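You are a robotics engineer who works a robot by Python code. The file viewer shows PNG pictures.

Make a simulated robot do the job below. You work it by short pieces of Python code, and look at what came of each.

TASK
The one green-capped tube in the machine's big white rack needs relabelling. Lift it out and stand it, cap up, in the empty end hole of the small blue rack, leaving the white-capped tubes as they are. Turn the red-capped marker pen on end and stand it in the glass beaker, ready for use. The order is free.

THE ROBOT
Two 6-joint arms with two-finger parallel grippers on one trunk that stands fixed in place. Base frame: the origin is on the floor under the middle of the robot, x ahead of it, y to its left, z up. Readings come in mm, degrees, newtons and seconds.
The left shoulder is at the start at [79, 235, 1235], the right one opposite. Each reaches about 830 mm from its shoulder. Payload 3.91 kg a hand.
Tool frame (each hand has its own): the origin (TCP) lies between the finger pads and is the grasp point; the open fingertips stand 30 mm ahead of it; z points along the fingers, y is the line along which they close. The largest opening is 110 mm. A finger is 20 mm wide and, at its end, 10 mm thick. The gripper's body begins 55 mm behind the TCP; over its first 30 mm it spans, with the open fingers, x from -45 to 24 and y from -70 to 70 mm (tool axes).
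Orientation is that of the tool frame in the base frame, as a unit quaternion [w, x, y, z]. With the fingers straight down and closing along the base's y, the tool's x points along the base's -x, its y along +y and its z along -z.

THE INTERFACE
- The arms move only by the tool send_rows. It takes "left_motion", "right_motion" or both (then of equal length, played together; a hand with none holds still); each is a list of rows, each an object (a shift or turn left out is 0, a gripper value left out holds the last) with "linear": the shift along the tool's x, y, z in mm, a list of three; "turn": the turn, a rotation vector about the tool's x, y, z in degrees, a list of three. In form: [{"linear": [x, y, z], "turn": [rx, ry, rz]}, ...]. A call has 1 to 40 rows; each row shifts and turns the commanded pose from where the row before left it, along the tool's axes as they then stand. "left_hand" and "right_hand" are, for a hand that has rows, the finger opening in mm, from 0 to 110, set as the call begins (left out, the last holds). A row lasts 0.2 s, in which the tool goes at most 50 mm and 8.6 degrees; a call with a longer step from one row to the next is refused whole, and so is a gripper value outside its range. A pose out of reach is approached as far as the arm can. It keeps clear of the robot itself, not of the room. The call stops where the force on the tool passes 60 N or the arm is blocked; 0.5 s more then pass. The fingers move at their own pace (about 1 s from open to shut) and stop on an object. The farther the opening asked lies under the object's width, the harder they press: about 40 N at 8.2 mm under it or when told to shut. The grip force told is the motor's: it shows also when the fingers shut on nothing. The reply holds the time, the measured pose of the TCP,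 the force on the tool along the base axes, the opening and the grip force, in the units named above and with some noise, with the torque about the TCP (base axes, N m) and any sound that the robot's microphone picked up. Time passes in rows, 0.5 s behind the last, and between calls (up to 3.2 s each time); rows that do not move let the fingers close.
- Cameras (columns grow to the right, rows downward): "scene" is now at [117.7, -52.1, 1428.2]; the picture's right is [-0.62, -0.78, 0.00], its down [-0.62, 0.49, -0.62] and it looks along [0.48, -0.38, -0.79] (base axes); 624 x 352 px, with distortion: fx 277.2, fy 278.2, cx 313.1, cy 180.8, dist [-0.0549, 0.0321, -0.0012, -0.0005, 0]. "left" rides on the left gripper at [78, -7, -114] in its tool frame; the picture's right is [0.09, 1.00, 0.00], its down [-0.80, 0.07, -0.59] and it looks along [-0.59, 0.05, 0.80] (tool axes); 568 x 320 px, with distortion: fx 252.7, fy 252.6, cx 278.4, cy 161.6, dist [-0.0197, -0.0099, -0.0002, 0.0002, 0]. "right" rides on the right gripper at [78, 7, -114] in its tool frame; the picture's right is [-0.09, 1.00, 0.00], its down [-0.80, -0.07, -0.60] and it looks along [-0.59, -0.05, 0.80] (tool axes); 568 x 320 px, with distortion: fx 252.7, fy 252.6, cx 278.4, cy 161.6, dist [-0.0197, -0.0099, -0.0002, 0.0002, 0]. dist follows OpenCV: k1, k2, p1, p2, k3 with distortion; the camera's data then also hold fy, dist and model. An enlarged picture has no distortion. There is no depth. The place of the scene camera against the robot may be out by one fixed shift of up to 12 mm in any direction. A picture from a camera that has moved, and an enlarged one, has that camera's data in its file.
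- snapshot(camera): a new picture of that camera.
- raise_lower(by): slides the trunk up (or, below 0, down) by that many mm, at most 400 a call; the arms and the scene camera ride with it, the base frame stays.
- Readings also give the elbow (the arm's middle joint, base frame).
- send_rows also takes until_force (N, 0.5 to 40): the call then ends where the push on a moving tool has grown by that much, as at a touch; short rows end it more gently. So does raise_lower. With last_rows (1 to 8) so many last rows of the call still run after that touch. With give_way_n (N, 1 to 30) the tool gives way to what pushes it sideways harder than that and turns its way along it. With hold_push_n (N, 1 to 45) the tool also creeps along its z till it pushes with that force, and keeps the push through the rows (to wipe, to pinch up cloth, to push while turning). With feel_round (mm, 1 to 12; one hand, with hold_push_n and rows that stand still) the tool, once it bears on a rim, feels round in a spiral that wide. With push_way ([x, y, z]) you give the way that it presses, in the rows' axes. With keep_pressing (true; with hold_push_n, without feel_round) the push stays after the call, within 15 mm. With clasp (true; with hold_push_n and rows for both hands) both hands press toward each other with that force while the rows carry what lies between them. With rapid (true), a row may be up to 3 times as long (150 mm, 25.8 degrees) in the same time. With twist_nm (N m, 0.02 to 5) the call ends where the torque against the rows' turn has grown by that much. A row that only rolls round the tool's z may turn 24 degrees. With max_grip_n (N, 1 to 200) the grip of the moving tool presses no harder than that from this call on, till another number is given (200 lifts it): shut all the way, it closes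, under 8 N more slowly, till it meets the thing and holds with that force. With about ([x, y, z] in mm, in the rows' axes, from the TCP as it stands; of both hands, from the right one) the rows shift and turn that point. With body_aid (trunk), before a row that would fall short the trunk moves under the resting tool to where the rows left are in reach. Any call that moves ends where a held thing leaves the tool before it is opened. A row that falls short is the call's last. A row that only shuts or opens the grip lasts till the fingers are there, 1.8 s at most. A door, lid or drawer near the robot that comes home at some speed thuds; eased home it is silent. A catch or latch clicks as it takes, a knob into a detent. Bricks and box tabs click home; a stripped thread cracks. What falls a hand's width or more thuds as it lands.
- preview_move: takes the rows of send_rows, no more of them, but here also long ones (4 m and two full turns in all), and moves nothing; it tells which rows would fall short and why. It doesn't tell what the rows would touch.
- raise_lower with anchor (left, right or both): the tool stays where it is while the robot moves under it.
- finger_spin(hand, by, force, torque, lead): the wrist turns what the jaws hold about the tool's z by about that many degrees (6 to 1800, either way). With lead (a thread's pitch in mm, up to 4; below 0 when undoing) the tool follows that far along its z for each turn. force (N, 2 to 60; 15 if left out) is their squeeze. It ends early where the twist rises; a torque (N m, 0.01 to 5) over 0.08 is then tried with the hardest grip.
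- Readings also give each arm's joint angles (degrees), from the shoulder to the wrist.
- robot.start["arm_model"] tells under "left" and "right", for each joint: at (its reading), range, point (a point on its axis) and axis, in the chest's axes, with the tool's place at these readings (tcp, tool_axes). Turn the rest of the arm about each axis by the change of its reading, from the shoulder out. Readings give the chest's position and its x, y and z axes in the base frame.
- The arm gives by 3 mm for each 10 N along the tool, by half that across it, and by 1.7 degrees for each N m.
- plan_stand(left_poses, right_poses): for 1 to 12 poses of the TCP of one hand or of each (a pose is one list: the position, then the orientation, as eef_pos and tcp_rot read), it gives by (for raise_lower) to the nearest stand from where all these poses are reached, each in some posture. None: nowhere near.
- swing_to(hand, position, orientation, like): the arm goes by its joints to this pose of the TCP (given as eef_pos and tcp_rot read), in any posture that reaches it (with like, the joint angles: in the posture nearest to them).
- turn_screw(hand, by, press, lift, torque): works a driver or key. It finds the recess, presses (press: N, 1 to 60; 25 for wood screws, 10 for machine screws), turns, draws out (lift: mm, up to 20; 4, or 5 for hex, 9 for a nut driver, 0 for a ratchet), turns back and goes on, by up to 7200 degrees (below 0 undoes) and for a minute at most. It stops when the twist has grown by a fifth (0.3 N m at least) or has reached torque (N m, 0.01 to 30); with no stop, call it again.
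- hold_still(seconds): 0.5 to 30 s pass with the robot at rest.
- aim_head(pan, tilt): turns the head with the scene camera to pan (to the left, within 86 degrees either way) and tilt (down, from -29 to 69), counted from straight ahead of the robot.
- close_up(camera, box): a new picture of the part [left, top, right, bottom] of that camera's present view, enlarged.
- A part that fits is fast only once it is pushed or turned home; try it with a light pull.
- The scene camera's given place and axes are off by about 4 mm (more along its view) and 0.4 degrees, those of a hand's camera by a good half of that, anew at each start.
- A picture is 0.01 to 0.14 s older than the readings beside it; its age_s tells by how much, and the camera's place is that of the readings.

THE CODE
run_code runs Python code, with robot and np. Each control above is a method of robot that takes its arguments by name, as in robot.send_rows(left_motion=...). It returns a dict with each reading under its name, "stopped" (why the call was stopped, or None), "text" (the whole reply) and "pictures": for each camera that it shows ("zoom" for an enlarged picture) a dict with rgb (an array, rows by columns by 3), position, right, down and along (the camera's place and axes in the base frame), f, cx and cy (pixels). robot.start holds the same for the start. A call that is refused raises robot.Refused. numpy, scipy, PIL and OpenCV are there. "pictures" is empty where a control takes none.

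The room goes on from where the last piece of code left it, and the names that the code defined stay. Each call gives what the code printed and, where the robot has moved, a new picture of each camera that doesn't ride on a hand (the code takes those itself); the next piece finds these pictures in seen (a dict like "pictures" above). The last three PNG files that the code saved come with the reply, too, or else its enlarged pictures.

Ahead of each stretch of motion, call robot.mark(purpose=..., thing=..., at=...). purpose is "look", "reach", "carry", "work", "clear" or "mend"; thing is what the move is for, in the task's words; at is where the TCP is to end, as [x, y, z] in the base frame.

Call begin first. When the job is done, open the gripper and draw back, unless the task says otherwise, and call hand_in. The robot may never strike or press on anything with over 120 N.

Request:
begin()

```text
The code runs in /workdir/runs/start0.
time: 0.0
left_eef_pos: [310.0, 319.0, 1151.4]
left_tcp_rot: [-0.001, 0.001, 1.0, 0.0]
left_ft_force: [0.2, -0.5, -0.2]
left_torque: [-0.01, 0.03, -0.01]
left_grip_width: 109.9
left_gripper_force: 0.1
left_joint angles: [-2.6, 144.9, 0.0, 139.1, -48.8, 49.7, -146.0]
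left_elbow: [109.2, 435.5, 1518.3]
right_eef_pos: [203.5, -304.5, 1255.7]
right_tcp_rot: [-0.001, 0.0, 1.0, -0.001]
right_ft_force: [0.1, -0.9, -0.3]
right_torque: [-0.03, -0.04, -0.02]
right_grip_width: 109.9
right_gripper_force: 0.0
right_joint angles: [46.8, 124.9, 0.0, 143.9, -32.3, 92.3, -127.7]
right_elbow: [15.7, -526.7, 1415.8]
trunk travel left (down, up): [-730.0, 210.0]
chest position: [1.3, 0.0, 1233.9]
chest axes: [[1.0, -0.0002, -0.0017], [0.0002, 1.0, 0.0003], [0.0017, -0.0003, 1.0]]
head pan, tilt: [-38.3, 52.0]
at 0 s; pictures: scene
```

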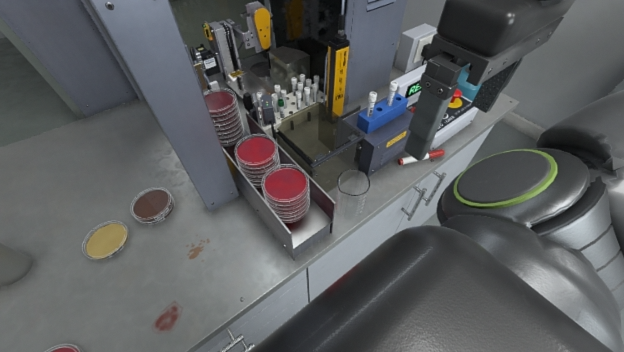

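```python
from PIL import Image
import cv2, json
print(robot.start.keys())
print(robot.start["arm_model"])
p=robot.start['pictures']['scene']
print({k:v for k,v in p.items() if k!='rgb'})
def save(pic,name,s=1):
    im=Image.fromarray(np.asarray(pic['rgb']).astype(np.uint8))
    if s!=1: im=im.resize((im.width*s,im.height*s),Image.LANCZOS)
    im.save(name)
save(p,'s0.png',2)
r=robot.close_up(camera='scene',box=[230,50,370,130]); z1=r['pictures']['zoom']; print(r['text']); save(z1,'z1.png')
print({k:v for k,v in z1.items() if k!='rgb'},z1['rgb'].shape)
r=robot.close_up(camera='scene',box=[320,80,480,240]); z2=r['pictures']['zoom']; save(z2,'z2.png')
```

```text
dict_keys(['stopped', 'text', 'time', 'left_eef_pos', 'left_tcp_rot', 'left_ft_force', 'left_torque', 'left_grip_width', 'left_gripper_force', 'left_joint angles', 'left_elbow', 'right_eef_pos', 'right_tcp_rot', 'right_ft_force', 'right_torque', 'right_grip_width', 'right_gripper_force', 'right_joint angles', 'right_elbow', 'trunk travel left (down, up)', 'chest position', 'chest axes', 'head pan, tilt', 'pictures', 'arm_model'])
{'left': {'at': [-2.59, 144.91, 0.0, 139.12, -48.76, 49.68, -146.03], 'range': [[-66.0, 170.0], [-23.0, 147.0], [0.0, 0.0], [2.0, 144.0], [-164.0, 164.0], [-115.0, 115.0], [-172.0, 172.0]], 'point': [[77.9, 165.3, 0.3], [77.1, 235.3, 0.3], [80.1, 295.7, 86.1], [106.9, 436.9, 285.5], [181.1, 404.9, 235.7], [305.9, 320.6, 108.4], [306.0, 320.5, 53.4]], 'axis': [[0.0004, -0.969, -0.2471], [0.9991, 0.0111, -0.042], [0.0, 0.0, 0.0], [-0.0333, 0.8179, -0.5744], [-0.6327, 0.4276, 0.6456], [0.5598, 0.8286, -0.0002], [-0.0015, 0.0012, 1.0]], 'slides': [False, False, False, False, False, False, False], 'tcp': [306.2, 320.3, -81.6], 'tool_axes': [[-1.0, 0.0013, -0.0015], [0.0013, 1.0, -0.0012], [0.0015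, -0.0012, -1.0]]}, 'right': {'at': [46.83, 124.94, 0.0, 143.88, -32.3, 92.33, -127.67], 'range': [[-66.0, 170.0], [-23.0, 147.0], [0.0, 0.0], [2.0, 144.0], [-164.0, 164.0], [-115.0, 115.0], [-172.0, 172.0]], 'point': [[77.9, -164.7, 0.4], [90.5, -233.3, 5.7], [63.5, -322.3, 54.5], [14.1, -526.2, 182.5], [78.7, -459.9, 203.3], [199.2, -303.9, 211.5], [199.3, -304.0, 156.5]], 'axis': [[-0.0004, -0.9688, 0.2477], [-0.683, -0.1806, -0.7077], [0.0, 0.0, 0.0], [-0.6835, 0.4997, 0.5321], [0.6107, 0.7908, 0.0418], [-0.7914, 0.6113, -0.0021], [0.0024, -0.0003, -1.0]], 'slides': [False, False, False, False, False, False, False], 'tcp': [199.6, -304.0, 21.5], 'tool_axes': [[-1.0, 0.0002, -0.0024], [0.0002, 1.0, -0.0003], [0.0024, -0.0003, -1.0]]}}
{'position': array([ 117.7,  -52.1, 1428.2]), 'right': array([-0.6201, -0.7845,  0.0008]), 'down': array([-0.6189,  0.4885, -0.6151]), 'along': array([ 0.4822, -0.382 , -0.7884]), 'f': 277.2, 'cx': 313.1, 'cy': 180.8, 'fy': 278.2, 'dist': array([-0.0549,  0.0321, -0.0012, -0.0005,  0.    ]), 'model': 'radial', 'age_s': 0.045}
4.31 times; it has an f, cx and cy of its own
{'position': array([ 117.7,  -52.1, 1428.2]), 'right': array([-0.6201, -0.7845,  0.0008]), 'down': array([-0.6189,  0.4885, -0.6151]), 'along': array([ 0.4822, -0.382 , -0.7884]), 'f': 1194.8, 'cx': 369.0, 'cy': 568.5, 'age_s': 0.045} (350, 624, 3)
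at 0 s; pictures: s0.png, z1.png, z2.png
```

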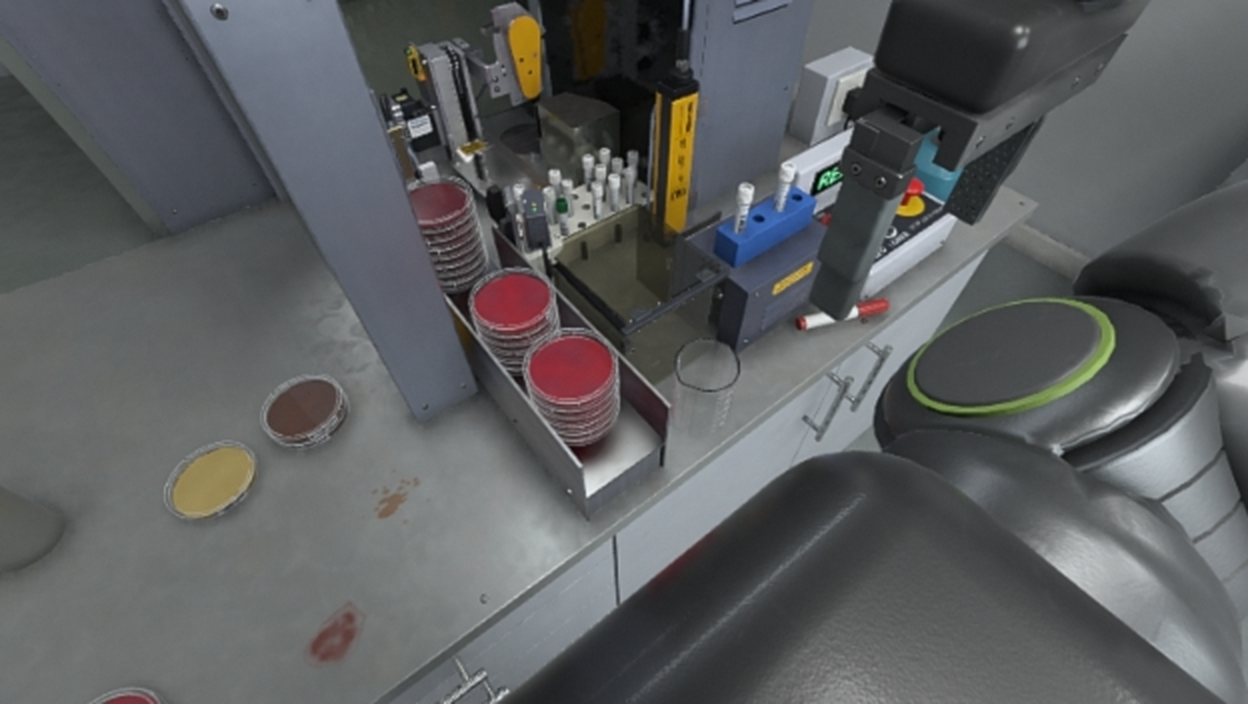

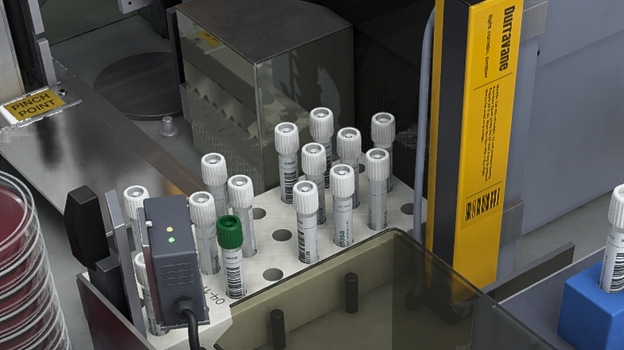

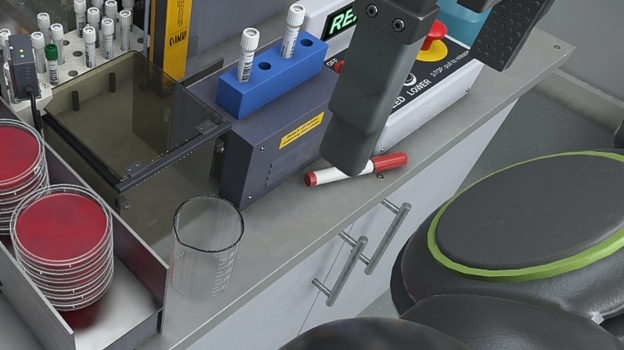

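```python
r=robot.snapshot(camera='right'); pr0=r['pictures']['right']; save(pr0,'r0.png',2)
print({k:v for k,v in pr0.items() if k!='rgb'})
r=robot.snapshot(camera='left'); pl0=r['pictures']['left']; save(pl0,'l0.png',2)
print({k:v for k,v in pl0.items() if k!='rgb'})
r=robot.close_up(camera='scene',box=[170,0,420,140]); z3=r['pictures']['zoom']; save(z3,'z3.png',2)
```

```text
{'position': array([ 126.3, -297.4, 1370.2]), 'right': array([0.0876, 0.9962, 0.0013]), 'down': array([ 0.8013, -0.0713,  0.5939]), 'along': array([ 0.5917, -0.051 , -0.8046]), 'f': 252.7, 'cx': 278.4, 'cy': 161.6, 'fy': 252.6, 'dist': array([-0.0197, -0.0099, -0.0002,  0.0002,  0.    ]), 'model': 'radial', 'age_s': 0.038}
{'position': array([ 233.5,  314.6, 1264.3]), 'right': array([-8.670e-02,  9.963e-01, -8.000e-04]), 'down': array([0.8015, 0.0701, 0.594 ]), 'along': array([ 0.5918,  0.0508, -0.8045]), 'f': 252.7, 'cx': 278.4, 'cy': 161.6, 'fy': 252.6, 'dist': array([-0.0197, -0.0099, -0.0002,  0.0002,  0.    ]), 'model': 'radial', 'age_s': 0.049}
at 0 s; pictures: r0.png, l0.png, z3.png
```

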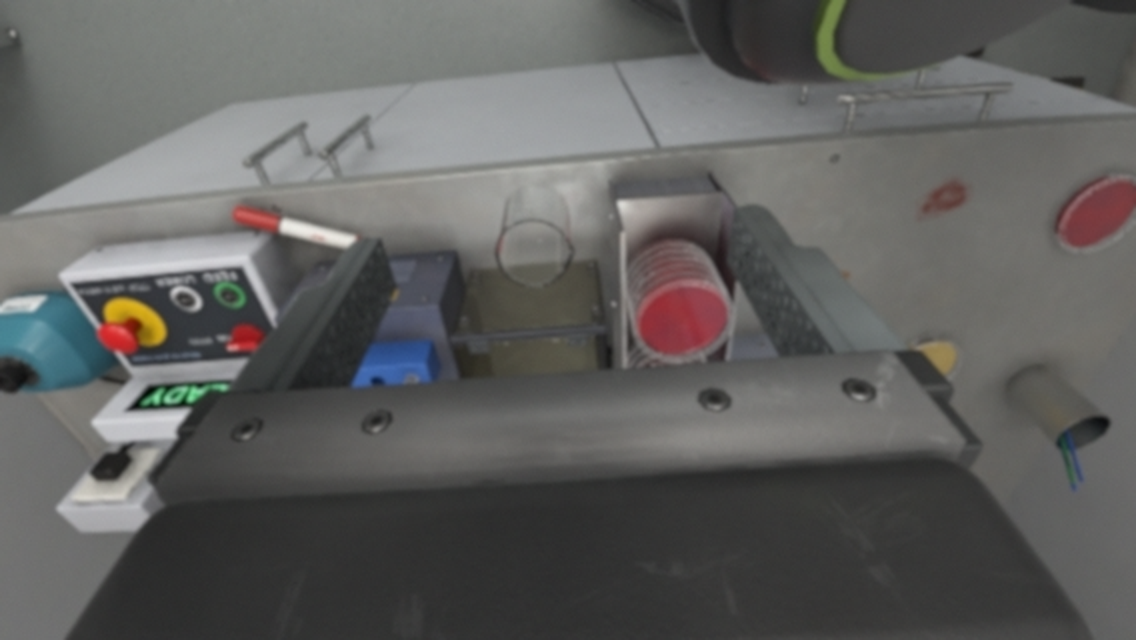

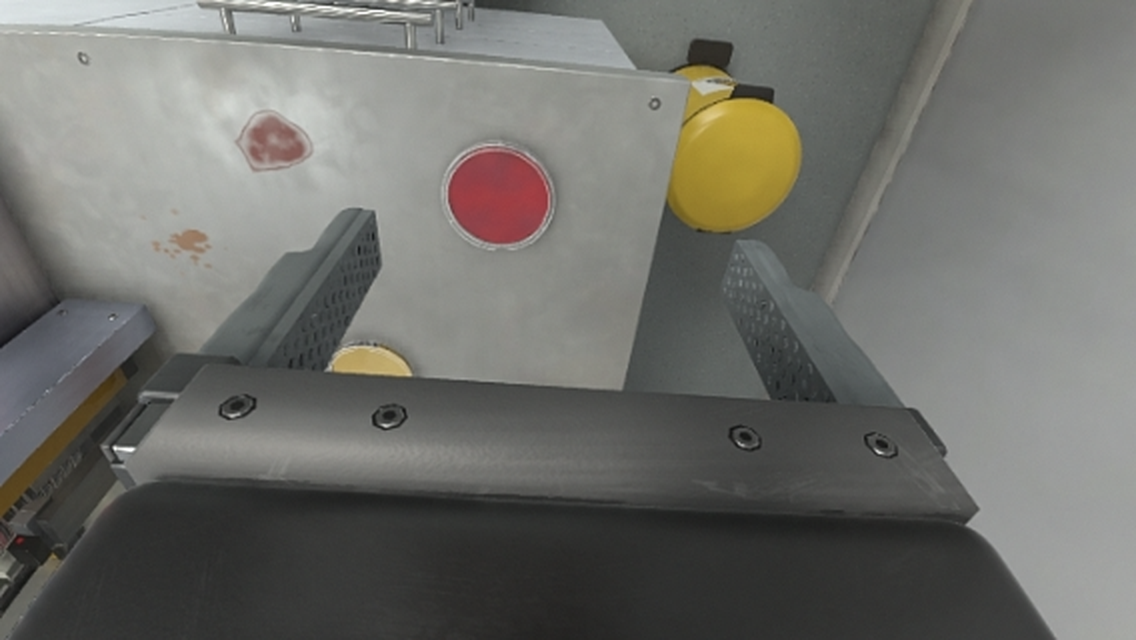

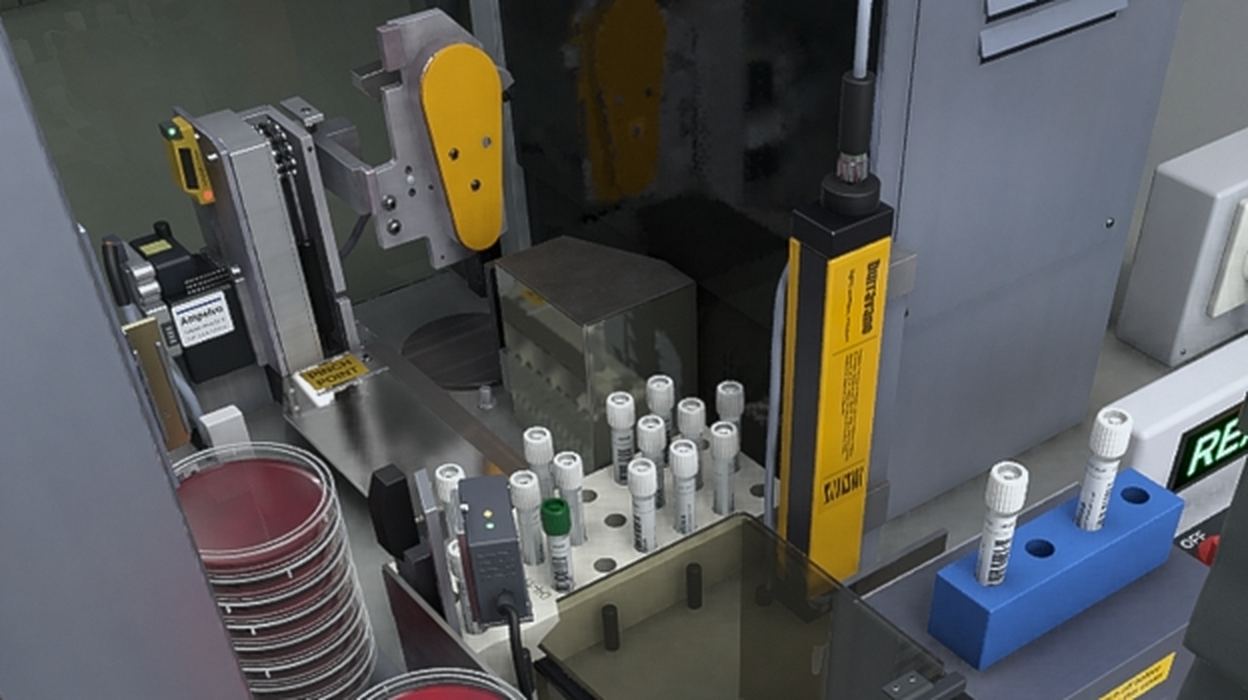

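```python
def ray(p,u,v):
    f=p['f']; fy=p.get('fy',f)
    if 'dist' in p and p['dist'] is not None:
        K=np.array([[f,0,p['cx']],[0,fy,p['cy']],[0,0,1]])
        x,y=cv2.undistortPoints(np.array([[[u,v]]],float),K,np.array(p['dist'],float))[0,0]
    else:
        x=(u-p['cx'])/f; y=(v-p['cy'])/fy
    d=np.array(p['right'])*x+np.array(p['down'])*y+np.array(p['along'])
    return np.array(p['position'],float), d/np.linalg.norm(d)
def tri(*obs):
    A=np.zeros((3,3));b=np.zeros(3);rs=[]
    for p,u,v in obs:
        o,d=ray(p,u,v); M=np.eye(3)-np.outer(d,d); A+=M;b+=M@o;rs.append((o,M))
    X=np.linalg.solve(A,b)
    return X.round(1),[round(float(np.linalg.norm(M@(X-o))),1) for o,M in rs]
def onz(p,u,v,z):
    o,d=ray(p,u,v); return (o+d*(z-o[2])/d[2]).round(1)
def proj(p,X):
    q=np.array(X,float)-p['position']; x=q@p['right']/(q@p['along']); y=q@p['down']/(q@p['along'])
    if 'dist' in p:
        k1,k2,p1,p2,k3=p['dist']; r2=x*x+y*y; s=1+k1*r2+k2*r2*r2+k3*r2**3
        x,y=x*s+2*p1*x*y+p2*(r2+2*x*x), y*s+p1*(r2+2*y*y)+2*p2*x*y
    return np.array([p['cx']+p['f']*x,p['cy']+p.get('fy',p['f'])*y])
def zoom(cam,box,name,s=2):
    z=robot.close_up(camera=cam,box=box)['pictures']['zoom']; save(z,name,s); return z
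za=zoom('right',[100,70,300,200],'za.png')
zb=zoom('scene',[385,130,465,175],'zb.png')
zc=zoom('scene',[335,78,435,138],'zc.png')
```

```text
at 0 s; pictures: za.png, zb.png, zc.png
```

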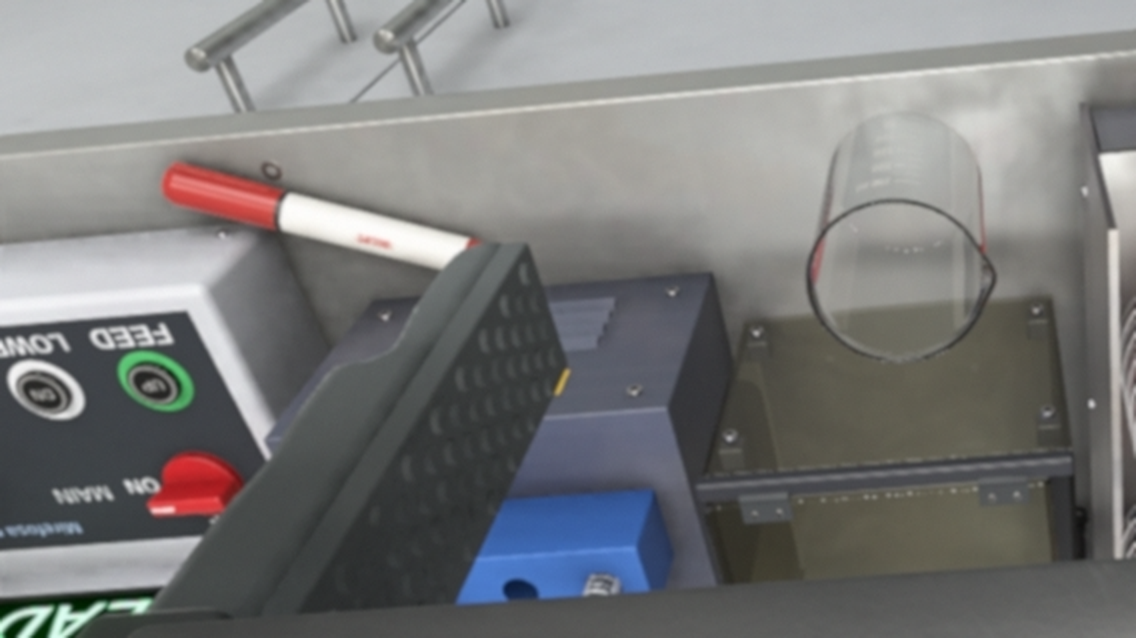

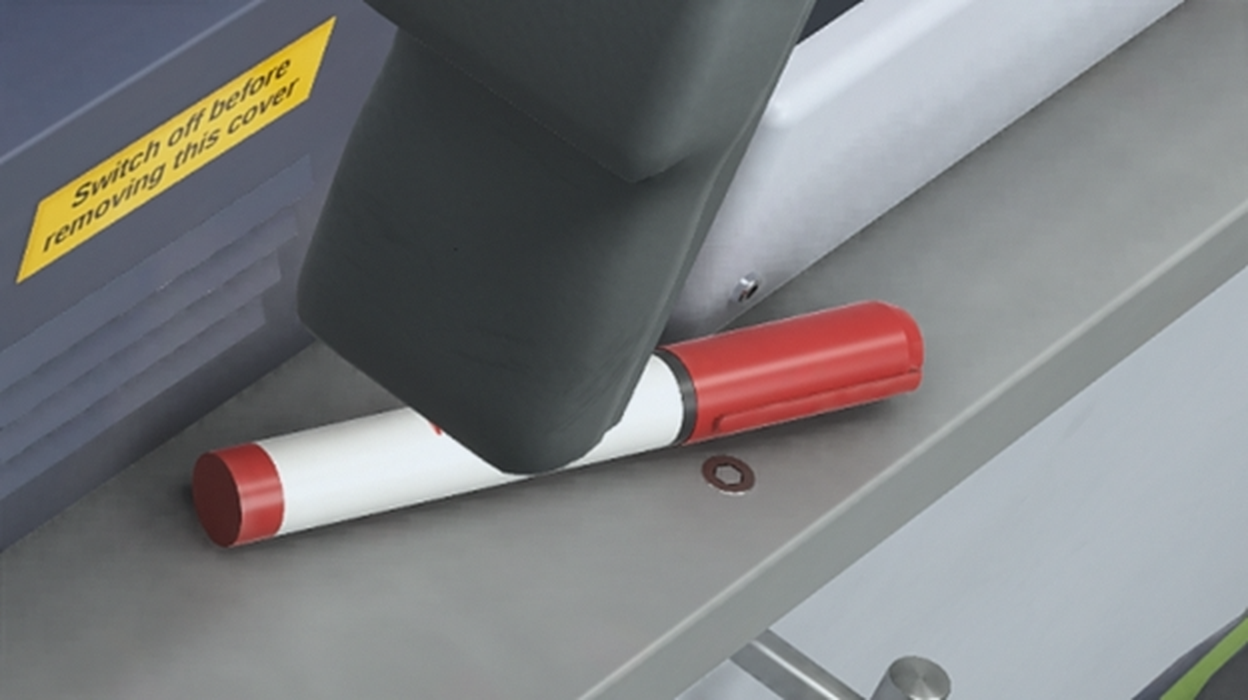

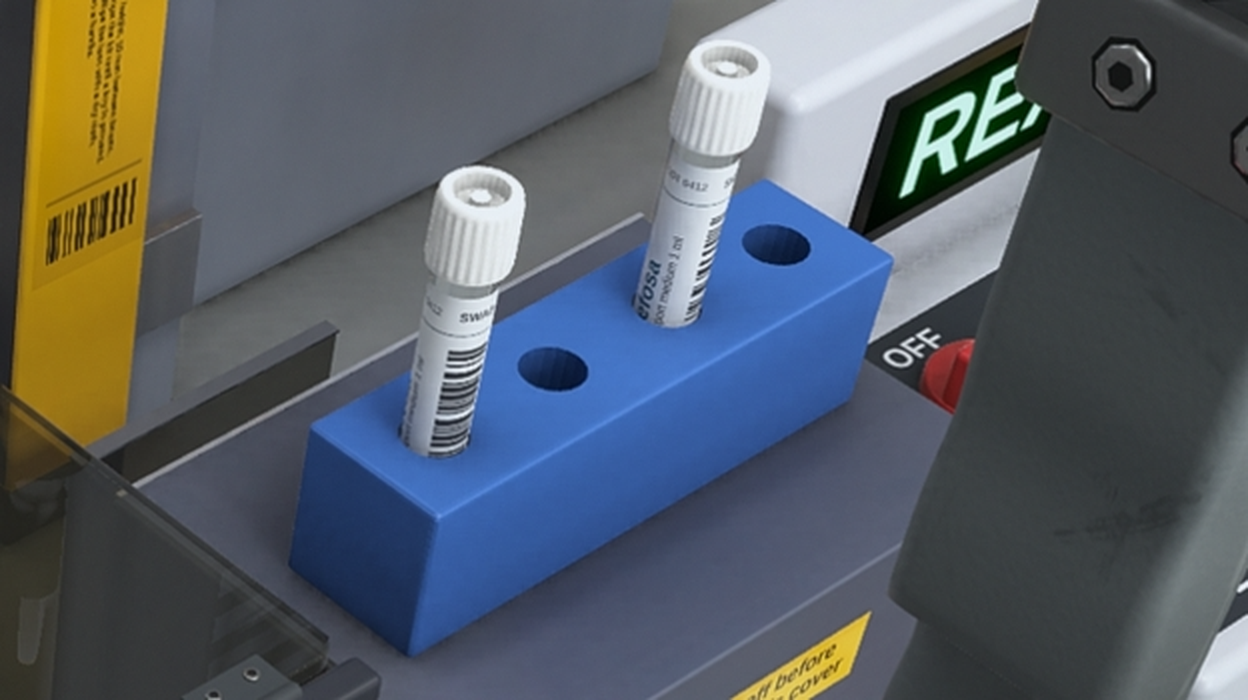

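```python
def O(p,u,v,s=2): return (p,(u+0.5)/s-0.5,(v+0.5)/s-0.5)
print('screw',tri(O(za,270,170),O(zb,728,474)))
print('panel screw',tri(O(za,223,233),O(zb,747,290)))
print('pen ring',tri(O(za,280,211),O(zb,675,398)))
print('pen cap end',tri(O(za,167,182),O(zb,905,345)))
print('blue top corner',tri(O(za,635,545),O(zc,438,516)))
print('blue bottom corner',tri(O(za,653,490),O(zc,412,657)))
print('blue hole2',tri(O(za,520,591),O(zc,553,369)))
print('label corner',tri(O(za,568,370),O(zb,17,283)))
print('table screw', tri(O(p,485,599),O(pl0,83,58),O(pr0,834,158)))
print('table screw', tri(O(pl0,83,58),O(pr0,834,158)))
zd=zoom('scene',[305,145,405,235],'zd.png')
ze=zoom('scene',[245,75,315,130],'ze.png')
zf=zoom('left',[0,140,140,320],'zf.png')
```

```text
screw (array([ 304.9, -595.4,  896.3]), [1.6, 1.6])
panel screw (array([ 322.7, -614.4,  914.7]), [1.7, 1.7])
pen ring (array([ 317.7, -591.4,  907.8]), [2.1, 2.1])
pen cap end (array([ 300.4, -630. ,  910. ]), [2.2, 2.2])
blue top corner (array([ 408.4, -438.9, 1033.2]), [1.4, 1.4])
blue bottom corner (array([ 408.4, -439. ,  998.9]), [0.3, 0.3])
blue hole2 (array([ 424.1, -485.9, 1035.7]), [1.0, 1.0])
label corner (array([ 370.9, -470.5,  966.2]), [0.1, 0.1])
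table screw (array([318.9, -32.2, 859.3]), [3.1, 1.3, 2.3])
table screw (array([318.2, -30.3, 859.4]), [0.5, 0.5])
at 0 s; pictures: zd.png, ze.png, zf.png
```

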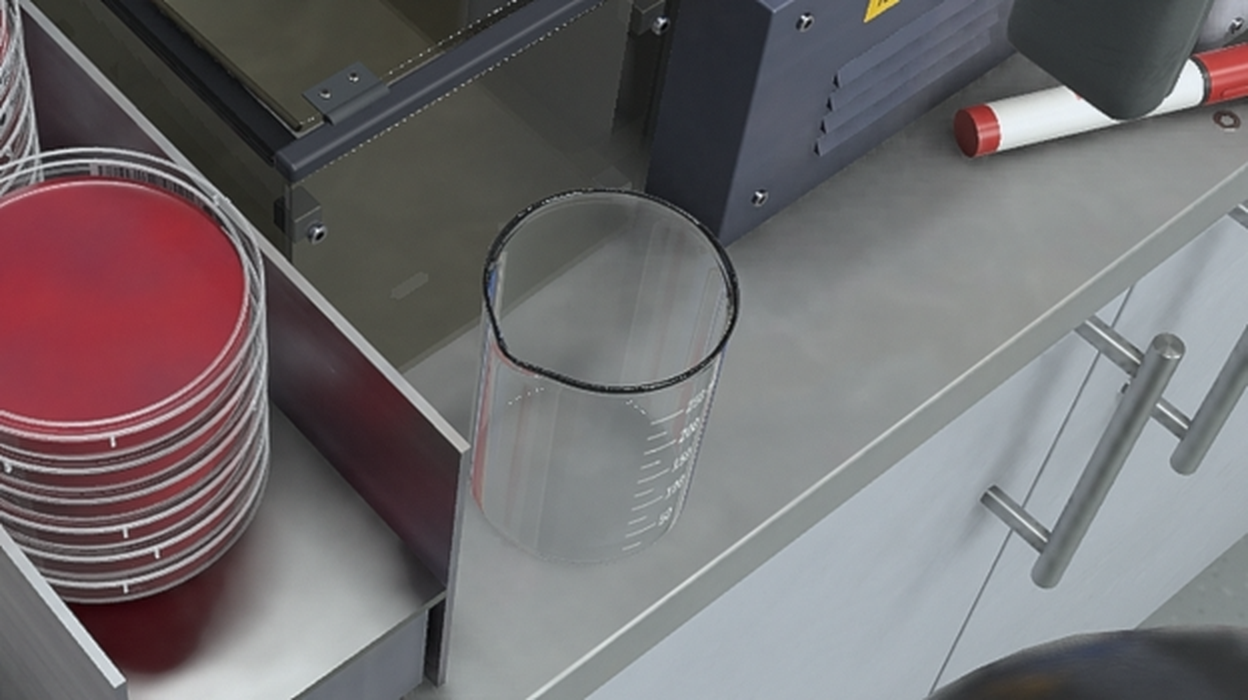

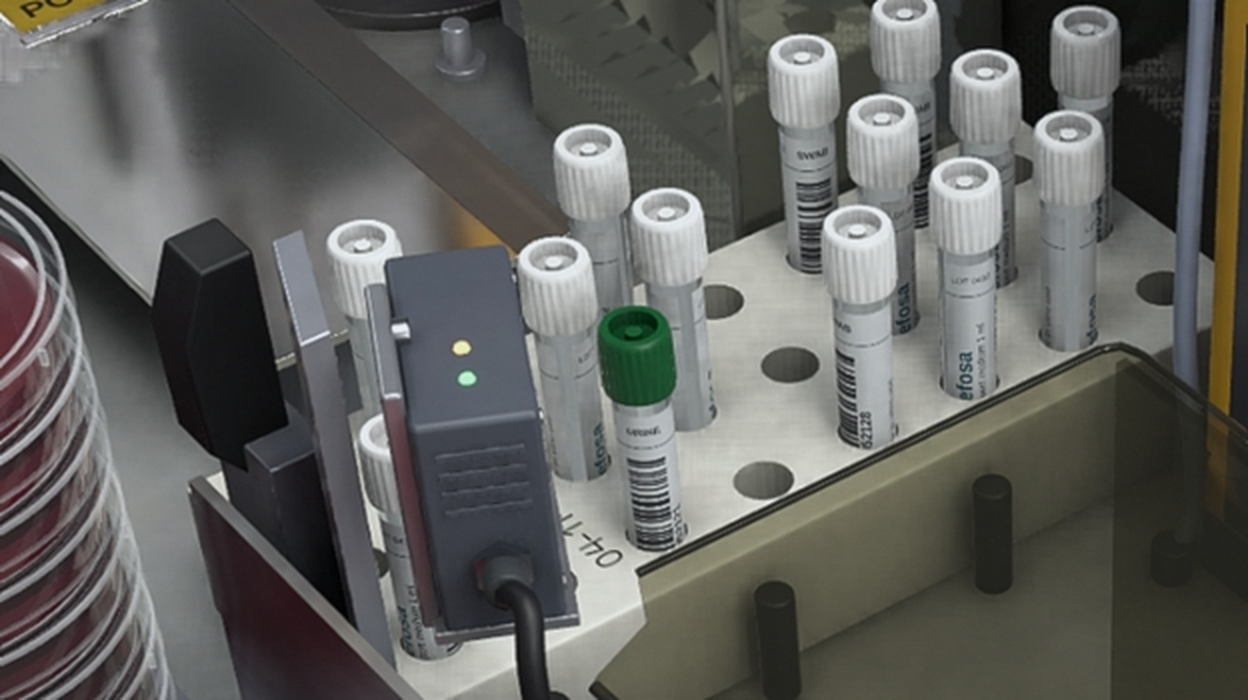

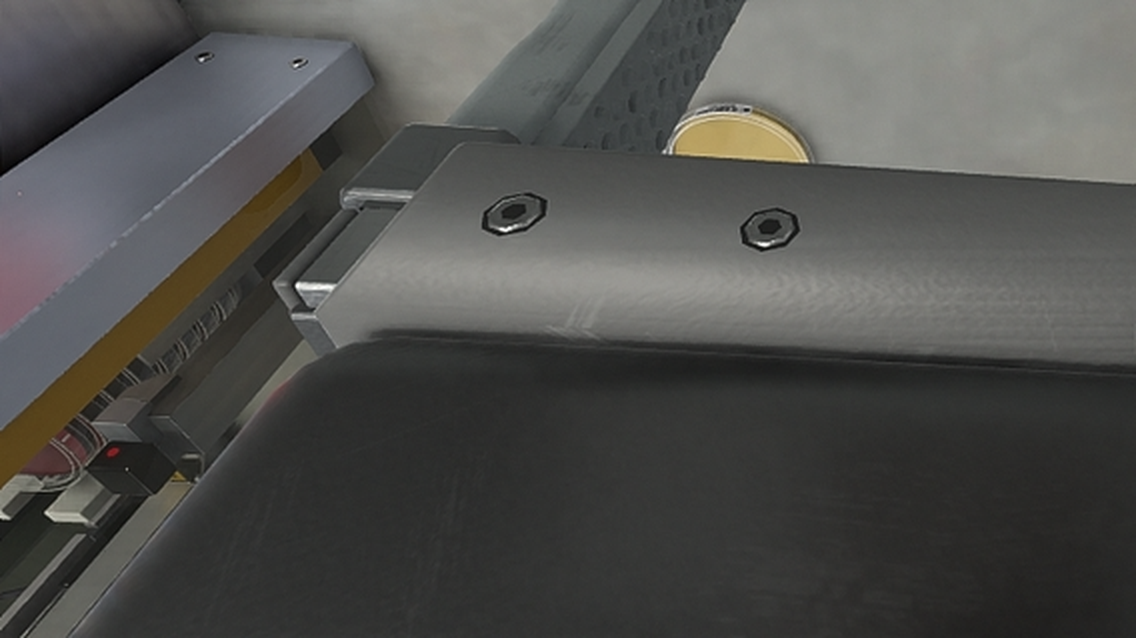

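```python
def zat(cam,u,v,w=50):
    W,H=(624,352) if cam=='scene' else (568,320)
    h=w*H/W
    return robot.close_up(camera=cam,box=[max(0,u-w),max(0,v-h),min(W,u+w),min(H,v+h)])['pictures']['zoom']
s1=zat('scene',205,300,55); s2=zat('scene',205,225,55); 
l1=zat('left',90,55,70); l2=zat('left',70,135,60)
r1=zat('right',450,95,55); r2=zat('right',450,160,55)
def sheet(ps,name):
    W=624;H=352
    im=Image.new('RGB',(W*2,H*((len(ps)+1)//2)))
    for i,q in enumerate(ps): im.paste(Image.fromarray(q['rgb']),((i%2)*W,(i//2)*H))
    im.save(name)
sheet([s1,s2,l1,l2,r1,r2],'sh.png')
```

```text
at 0 s; pictures: sh.png
```

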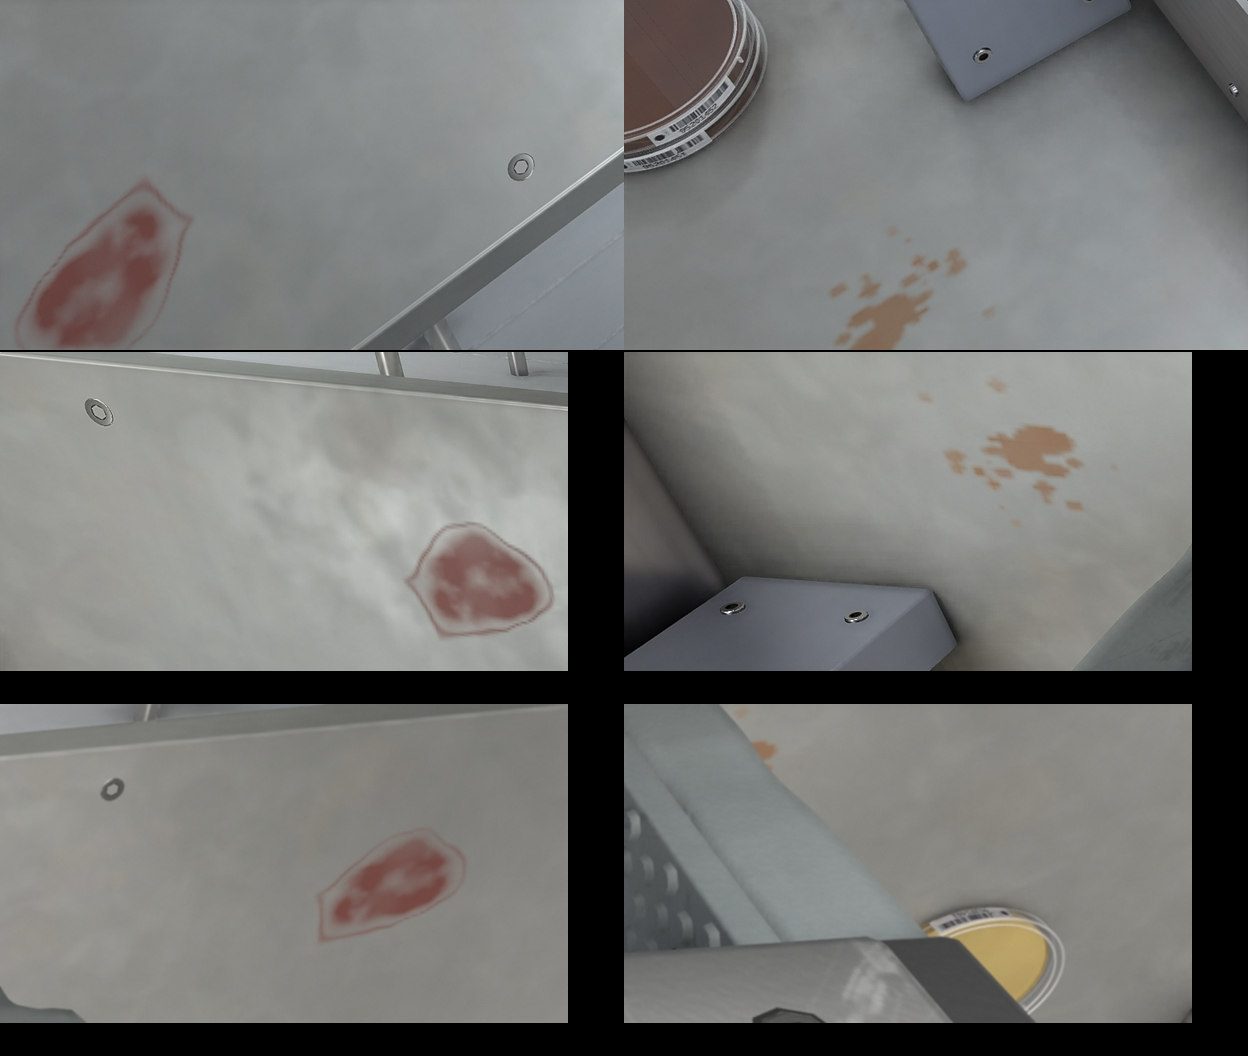

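```python
robot.mark(purpose='look',thing="machine's opening above the big white rack",at=[203.5,-304.5,1255.7])
r=robot.aim_head(pan=-36,tilt=31); print(r['text'])
p2=robot.snapshot(camera='scene')['pictures']['scene']; save(p2,'s1.png',2)
print({k:v for k,v in p2.items() if k!='rgb'})
```

```text
time: 1.2
left_eef_pos: [310.0, 318.7, 1151.7]
left_tcp_rot: [-0.002, 0.001, 1.0, 0.0]
left_ft_force: [0.2, -1.0, 0.5]
left_torque: [-0.02, 0.01, 0.0]
left_grip_width: 109.9
left_gripper_force: 0.0
left_joint angles: [-2.7, 145.2, 0.0, 139.1, -48.5, 49.6, -146.3]
left_elbow: [111.7, 437.5, 1521.8]
right_eef_pos: [203.5, -304.8, 1255.2]
right_tcp_rot: [-0.001, 0.0, 1.0, -0.001]
right_ft_force: [0.4, -0.3, 0.2]
right_torque: [0.02, 0.03, -0.01]
right_grip_width: 109.9
right_gripper_force: 0.0
right_joint angles: [47.0, 124.5, 0.0, 143.9, -32.4, 92.6, -127.3]
right_elbow: [19.3, -528.5, 1417.1]
trunk travel left (down, up): [-730.0, 210.0]
chest position: [1.3, -0.1, 1233.9]
chest axes: [[1.0, 0.0, -0.0017], [0.0, 1.0, 0.0003], [0.0017, -0.0003, 1.0]]
head pan, tilt: [-36.0, 31.0]
{'position': array([ 134.5,  -60. , 1462.4]), 'right': array([-5.874e-01, -8.093e-01,  8.000e-04]), 'down': array([-0.418 ,  0.3026, -0.8566]), 'along': array([ 0.693 , -0.5035, -0.516 ]), 'f': 277.2, 'cx': 313.1, 'cy': 180.8, 'fy': 278.2, 'dist': array([-0.0549,  0.0321, -0.0012, -0.0005,  0.    ]), 'model': 'radial', 'age_s': 0.017}
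at 1 s; pictures: scene, s1.png
```

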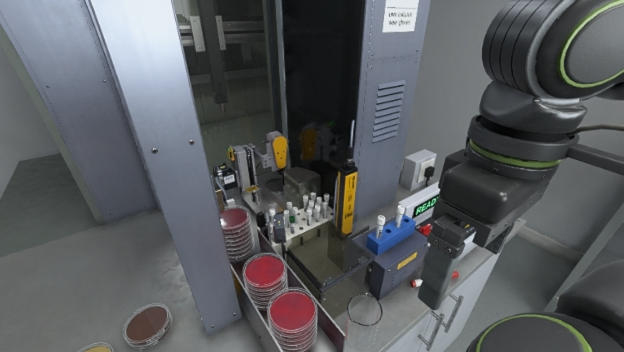

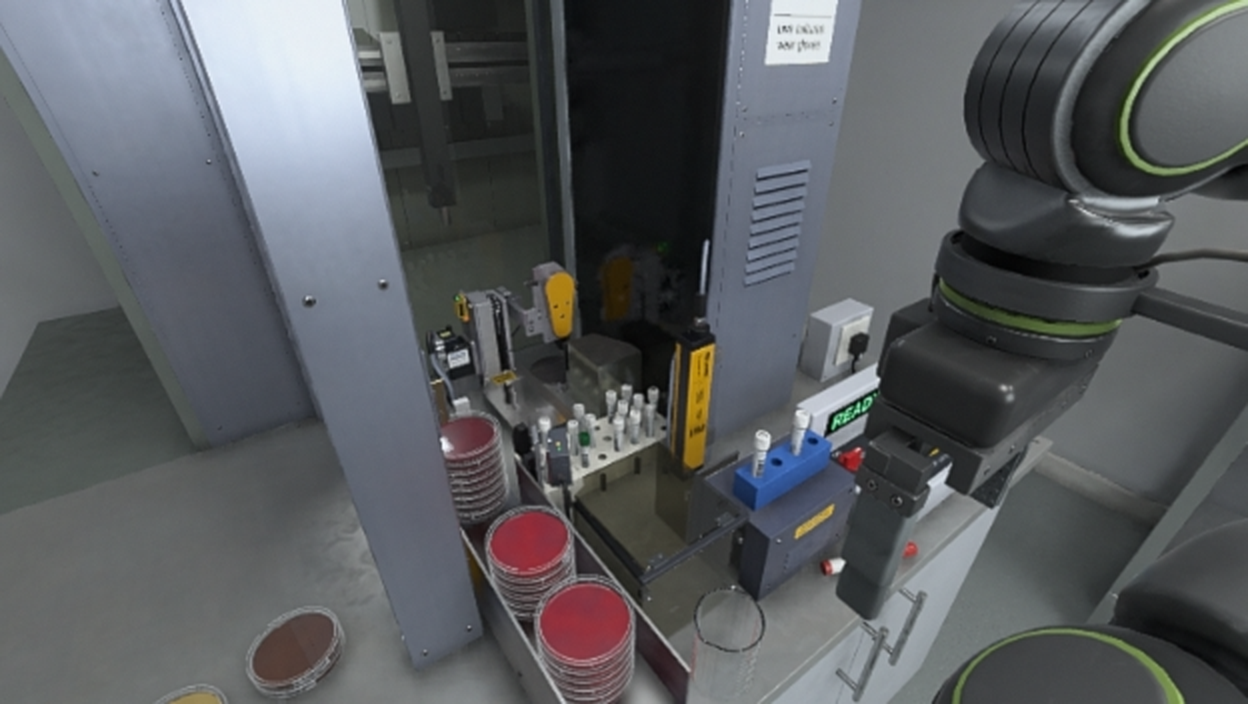

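```python
ya=zoom('scene',[250,182,350,250],'ya.png')
yb=zoom('scene',[345,195,445,260],'yb.png')
yc=zoom('scene',[160,0,440,190],'yc.png')
```

```text
at 1 s; pictures: ya.png, yb.png, yc.png
```

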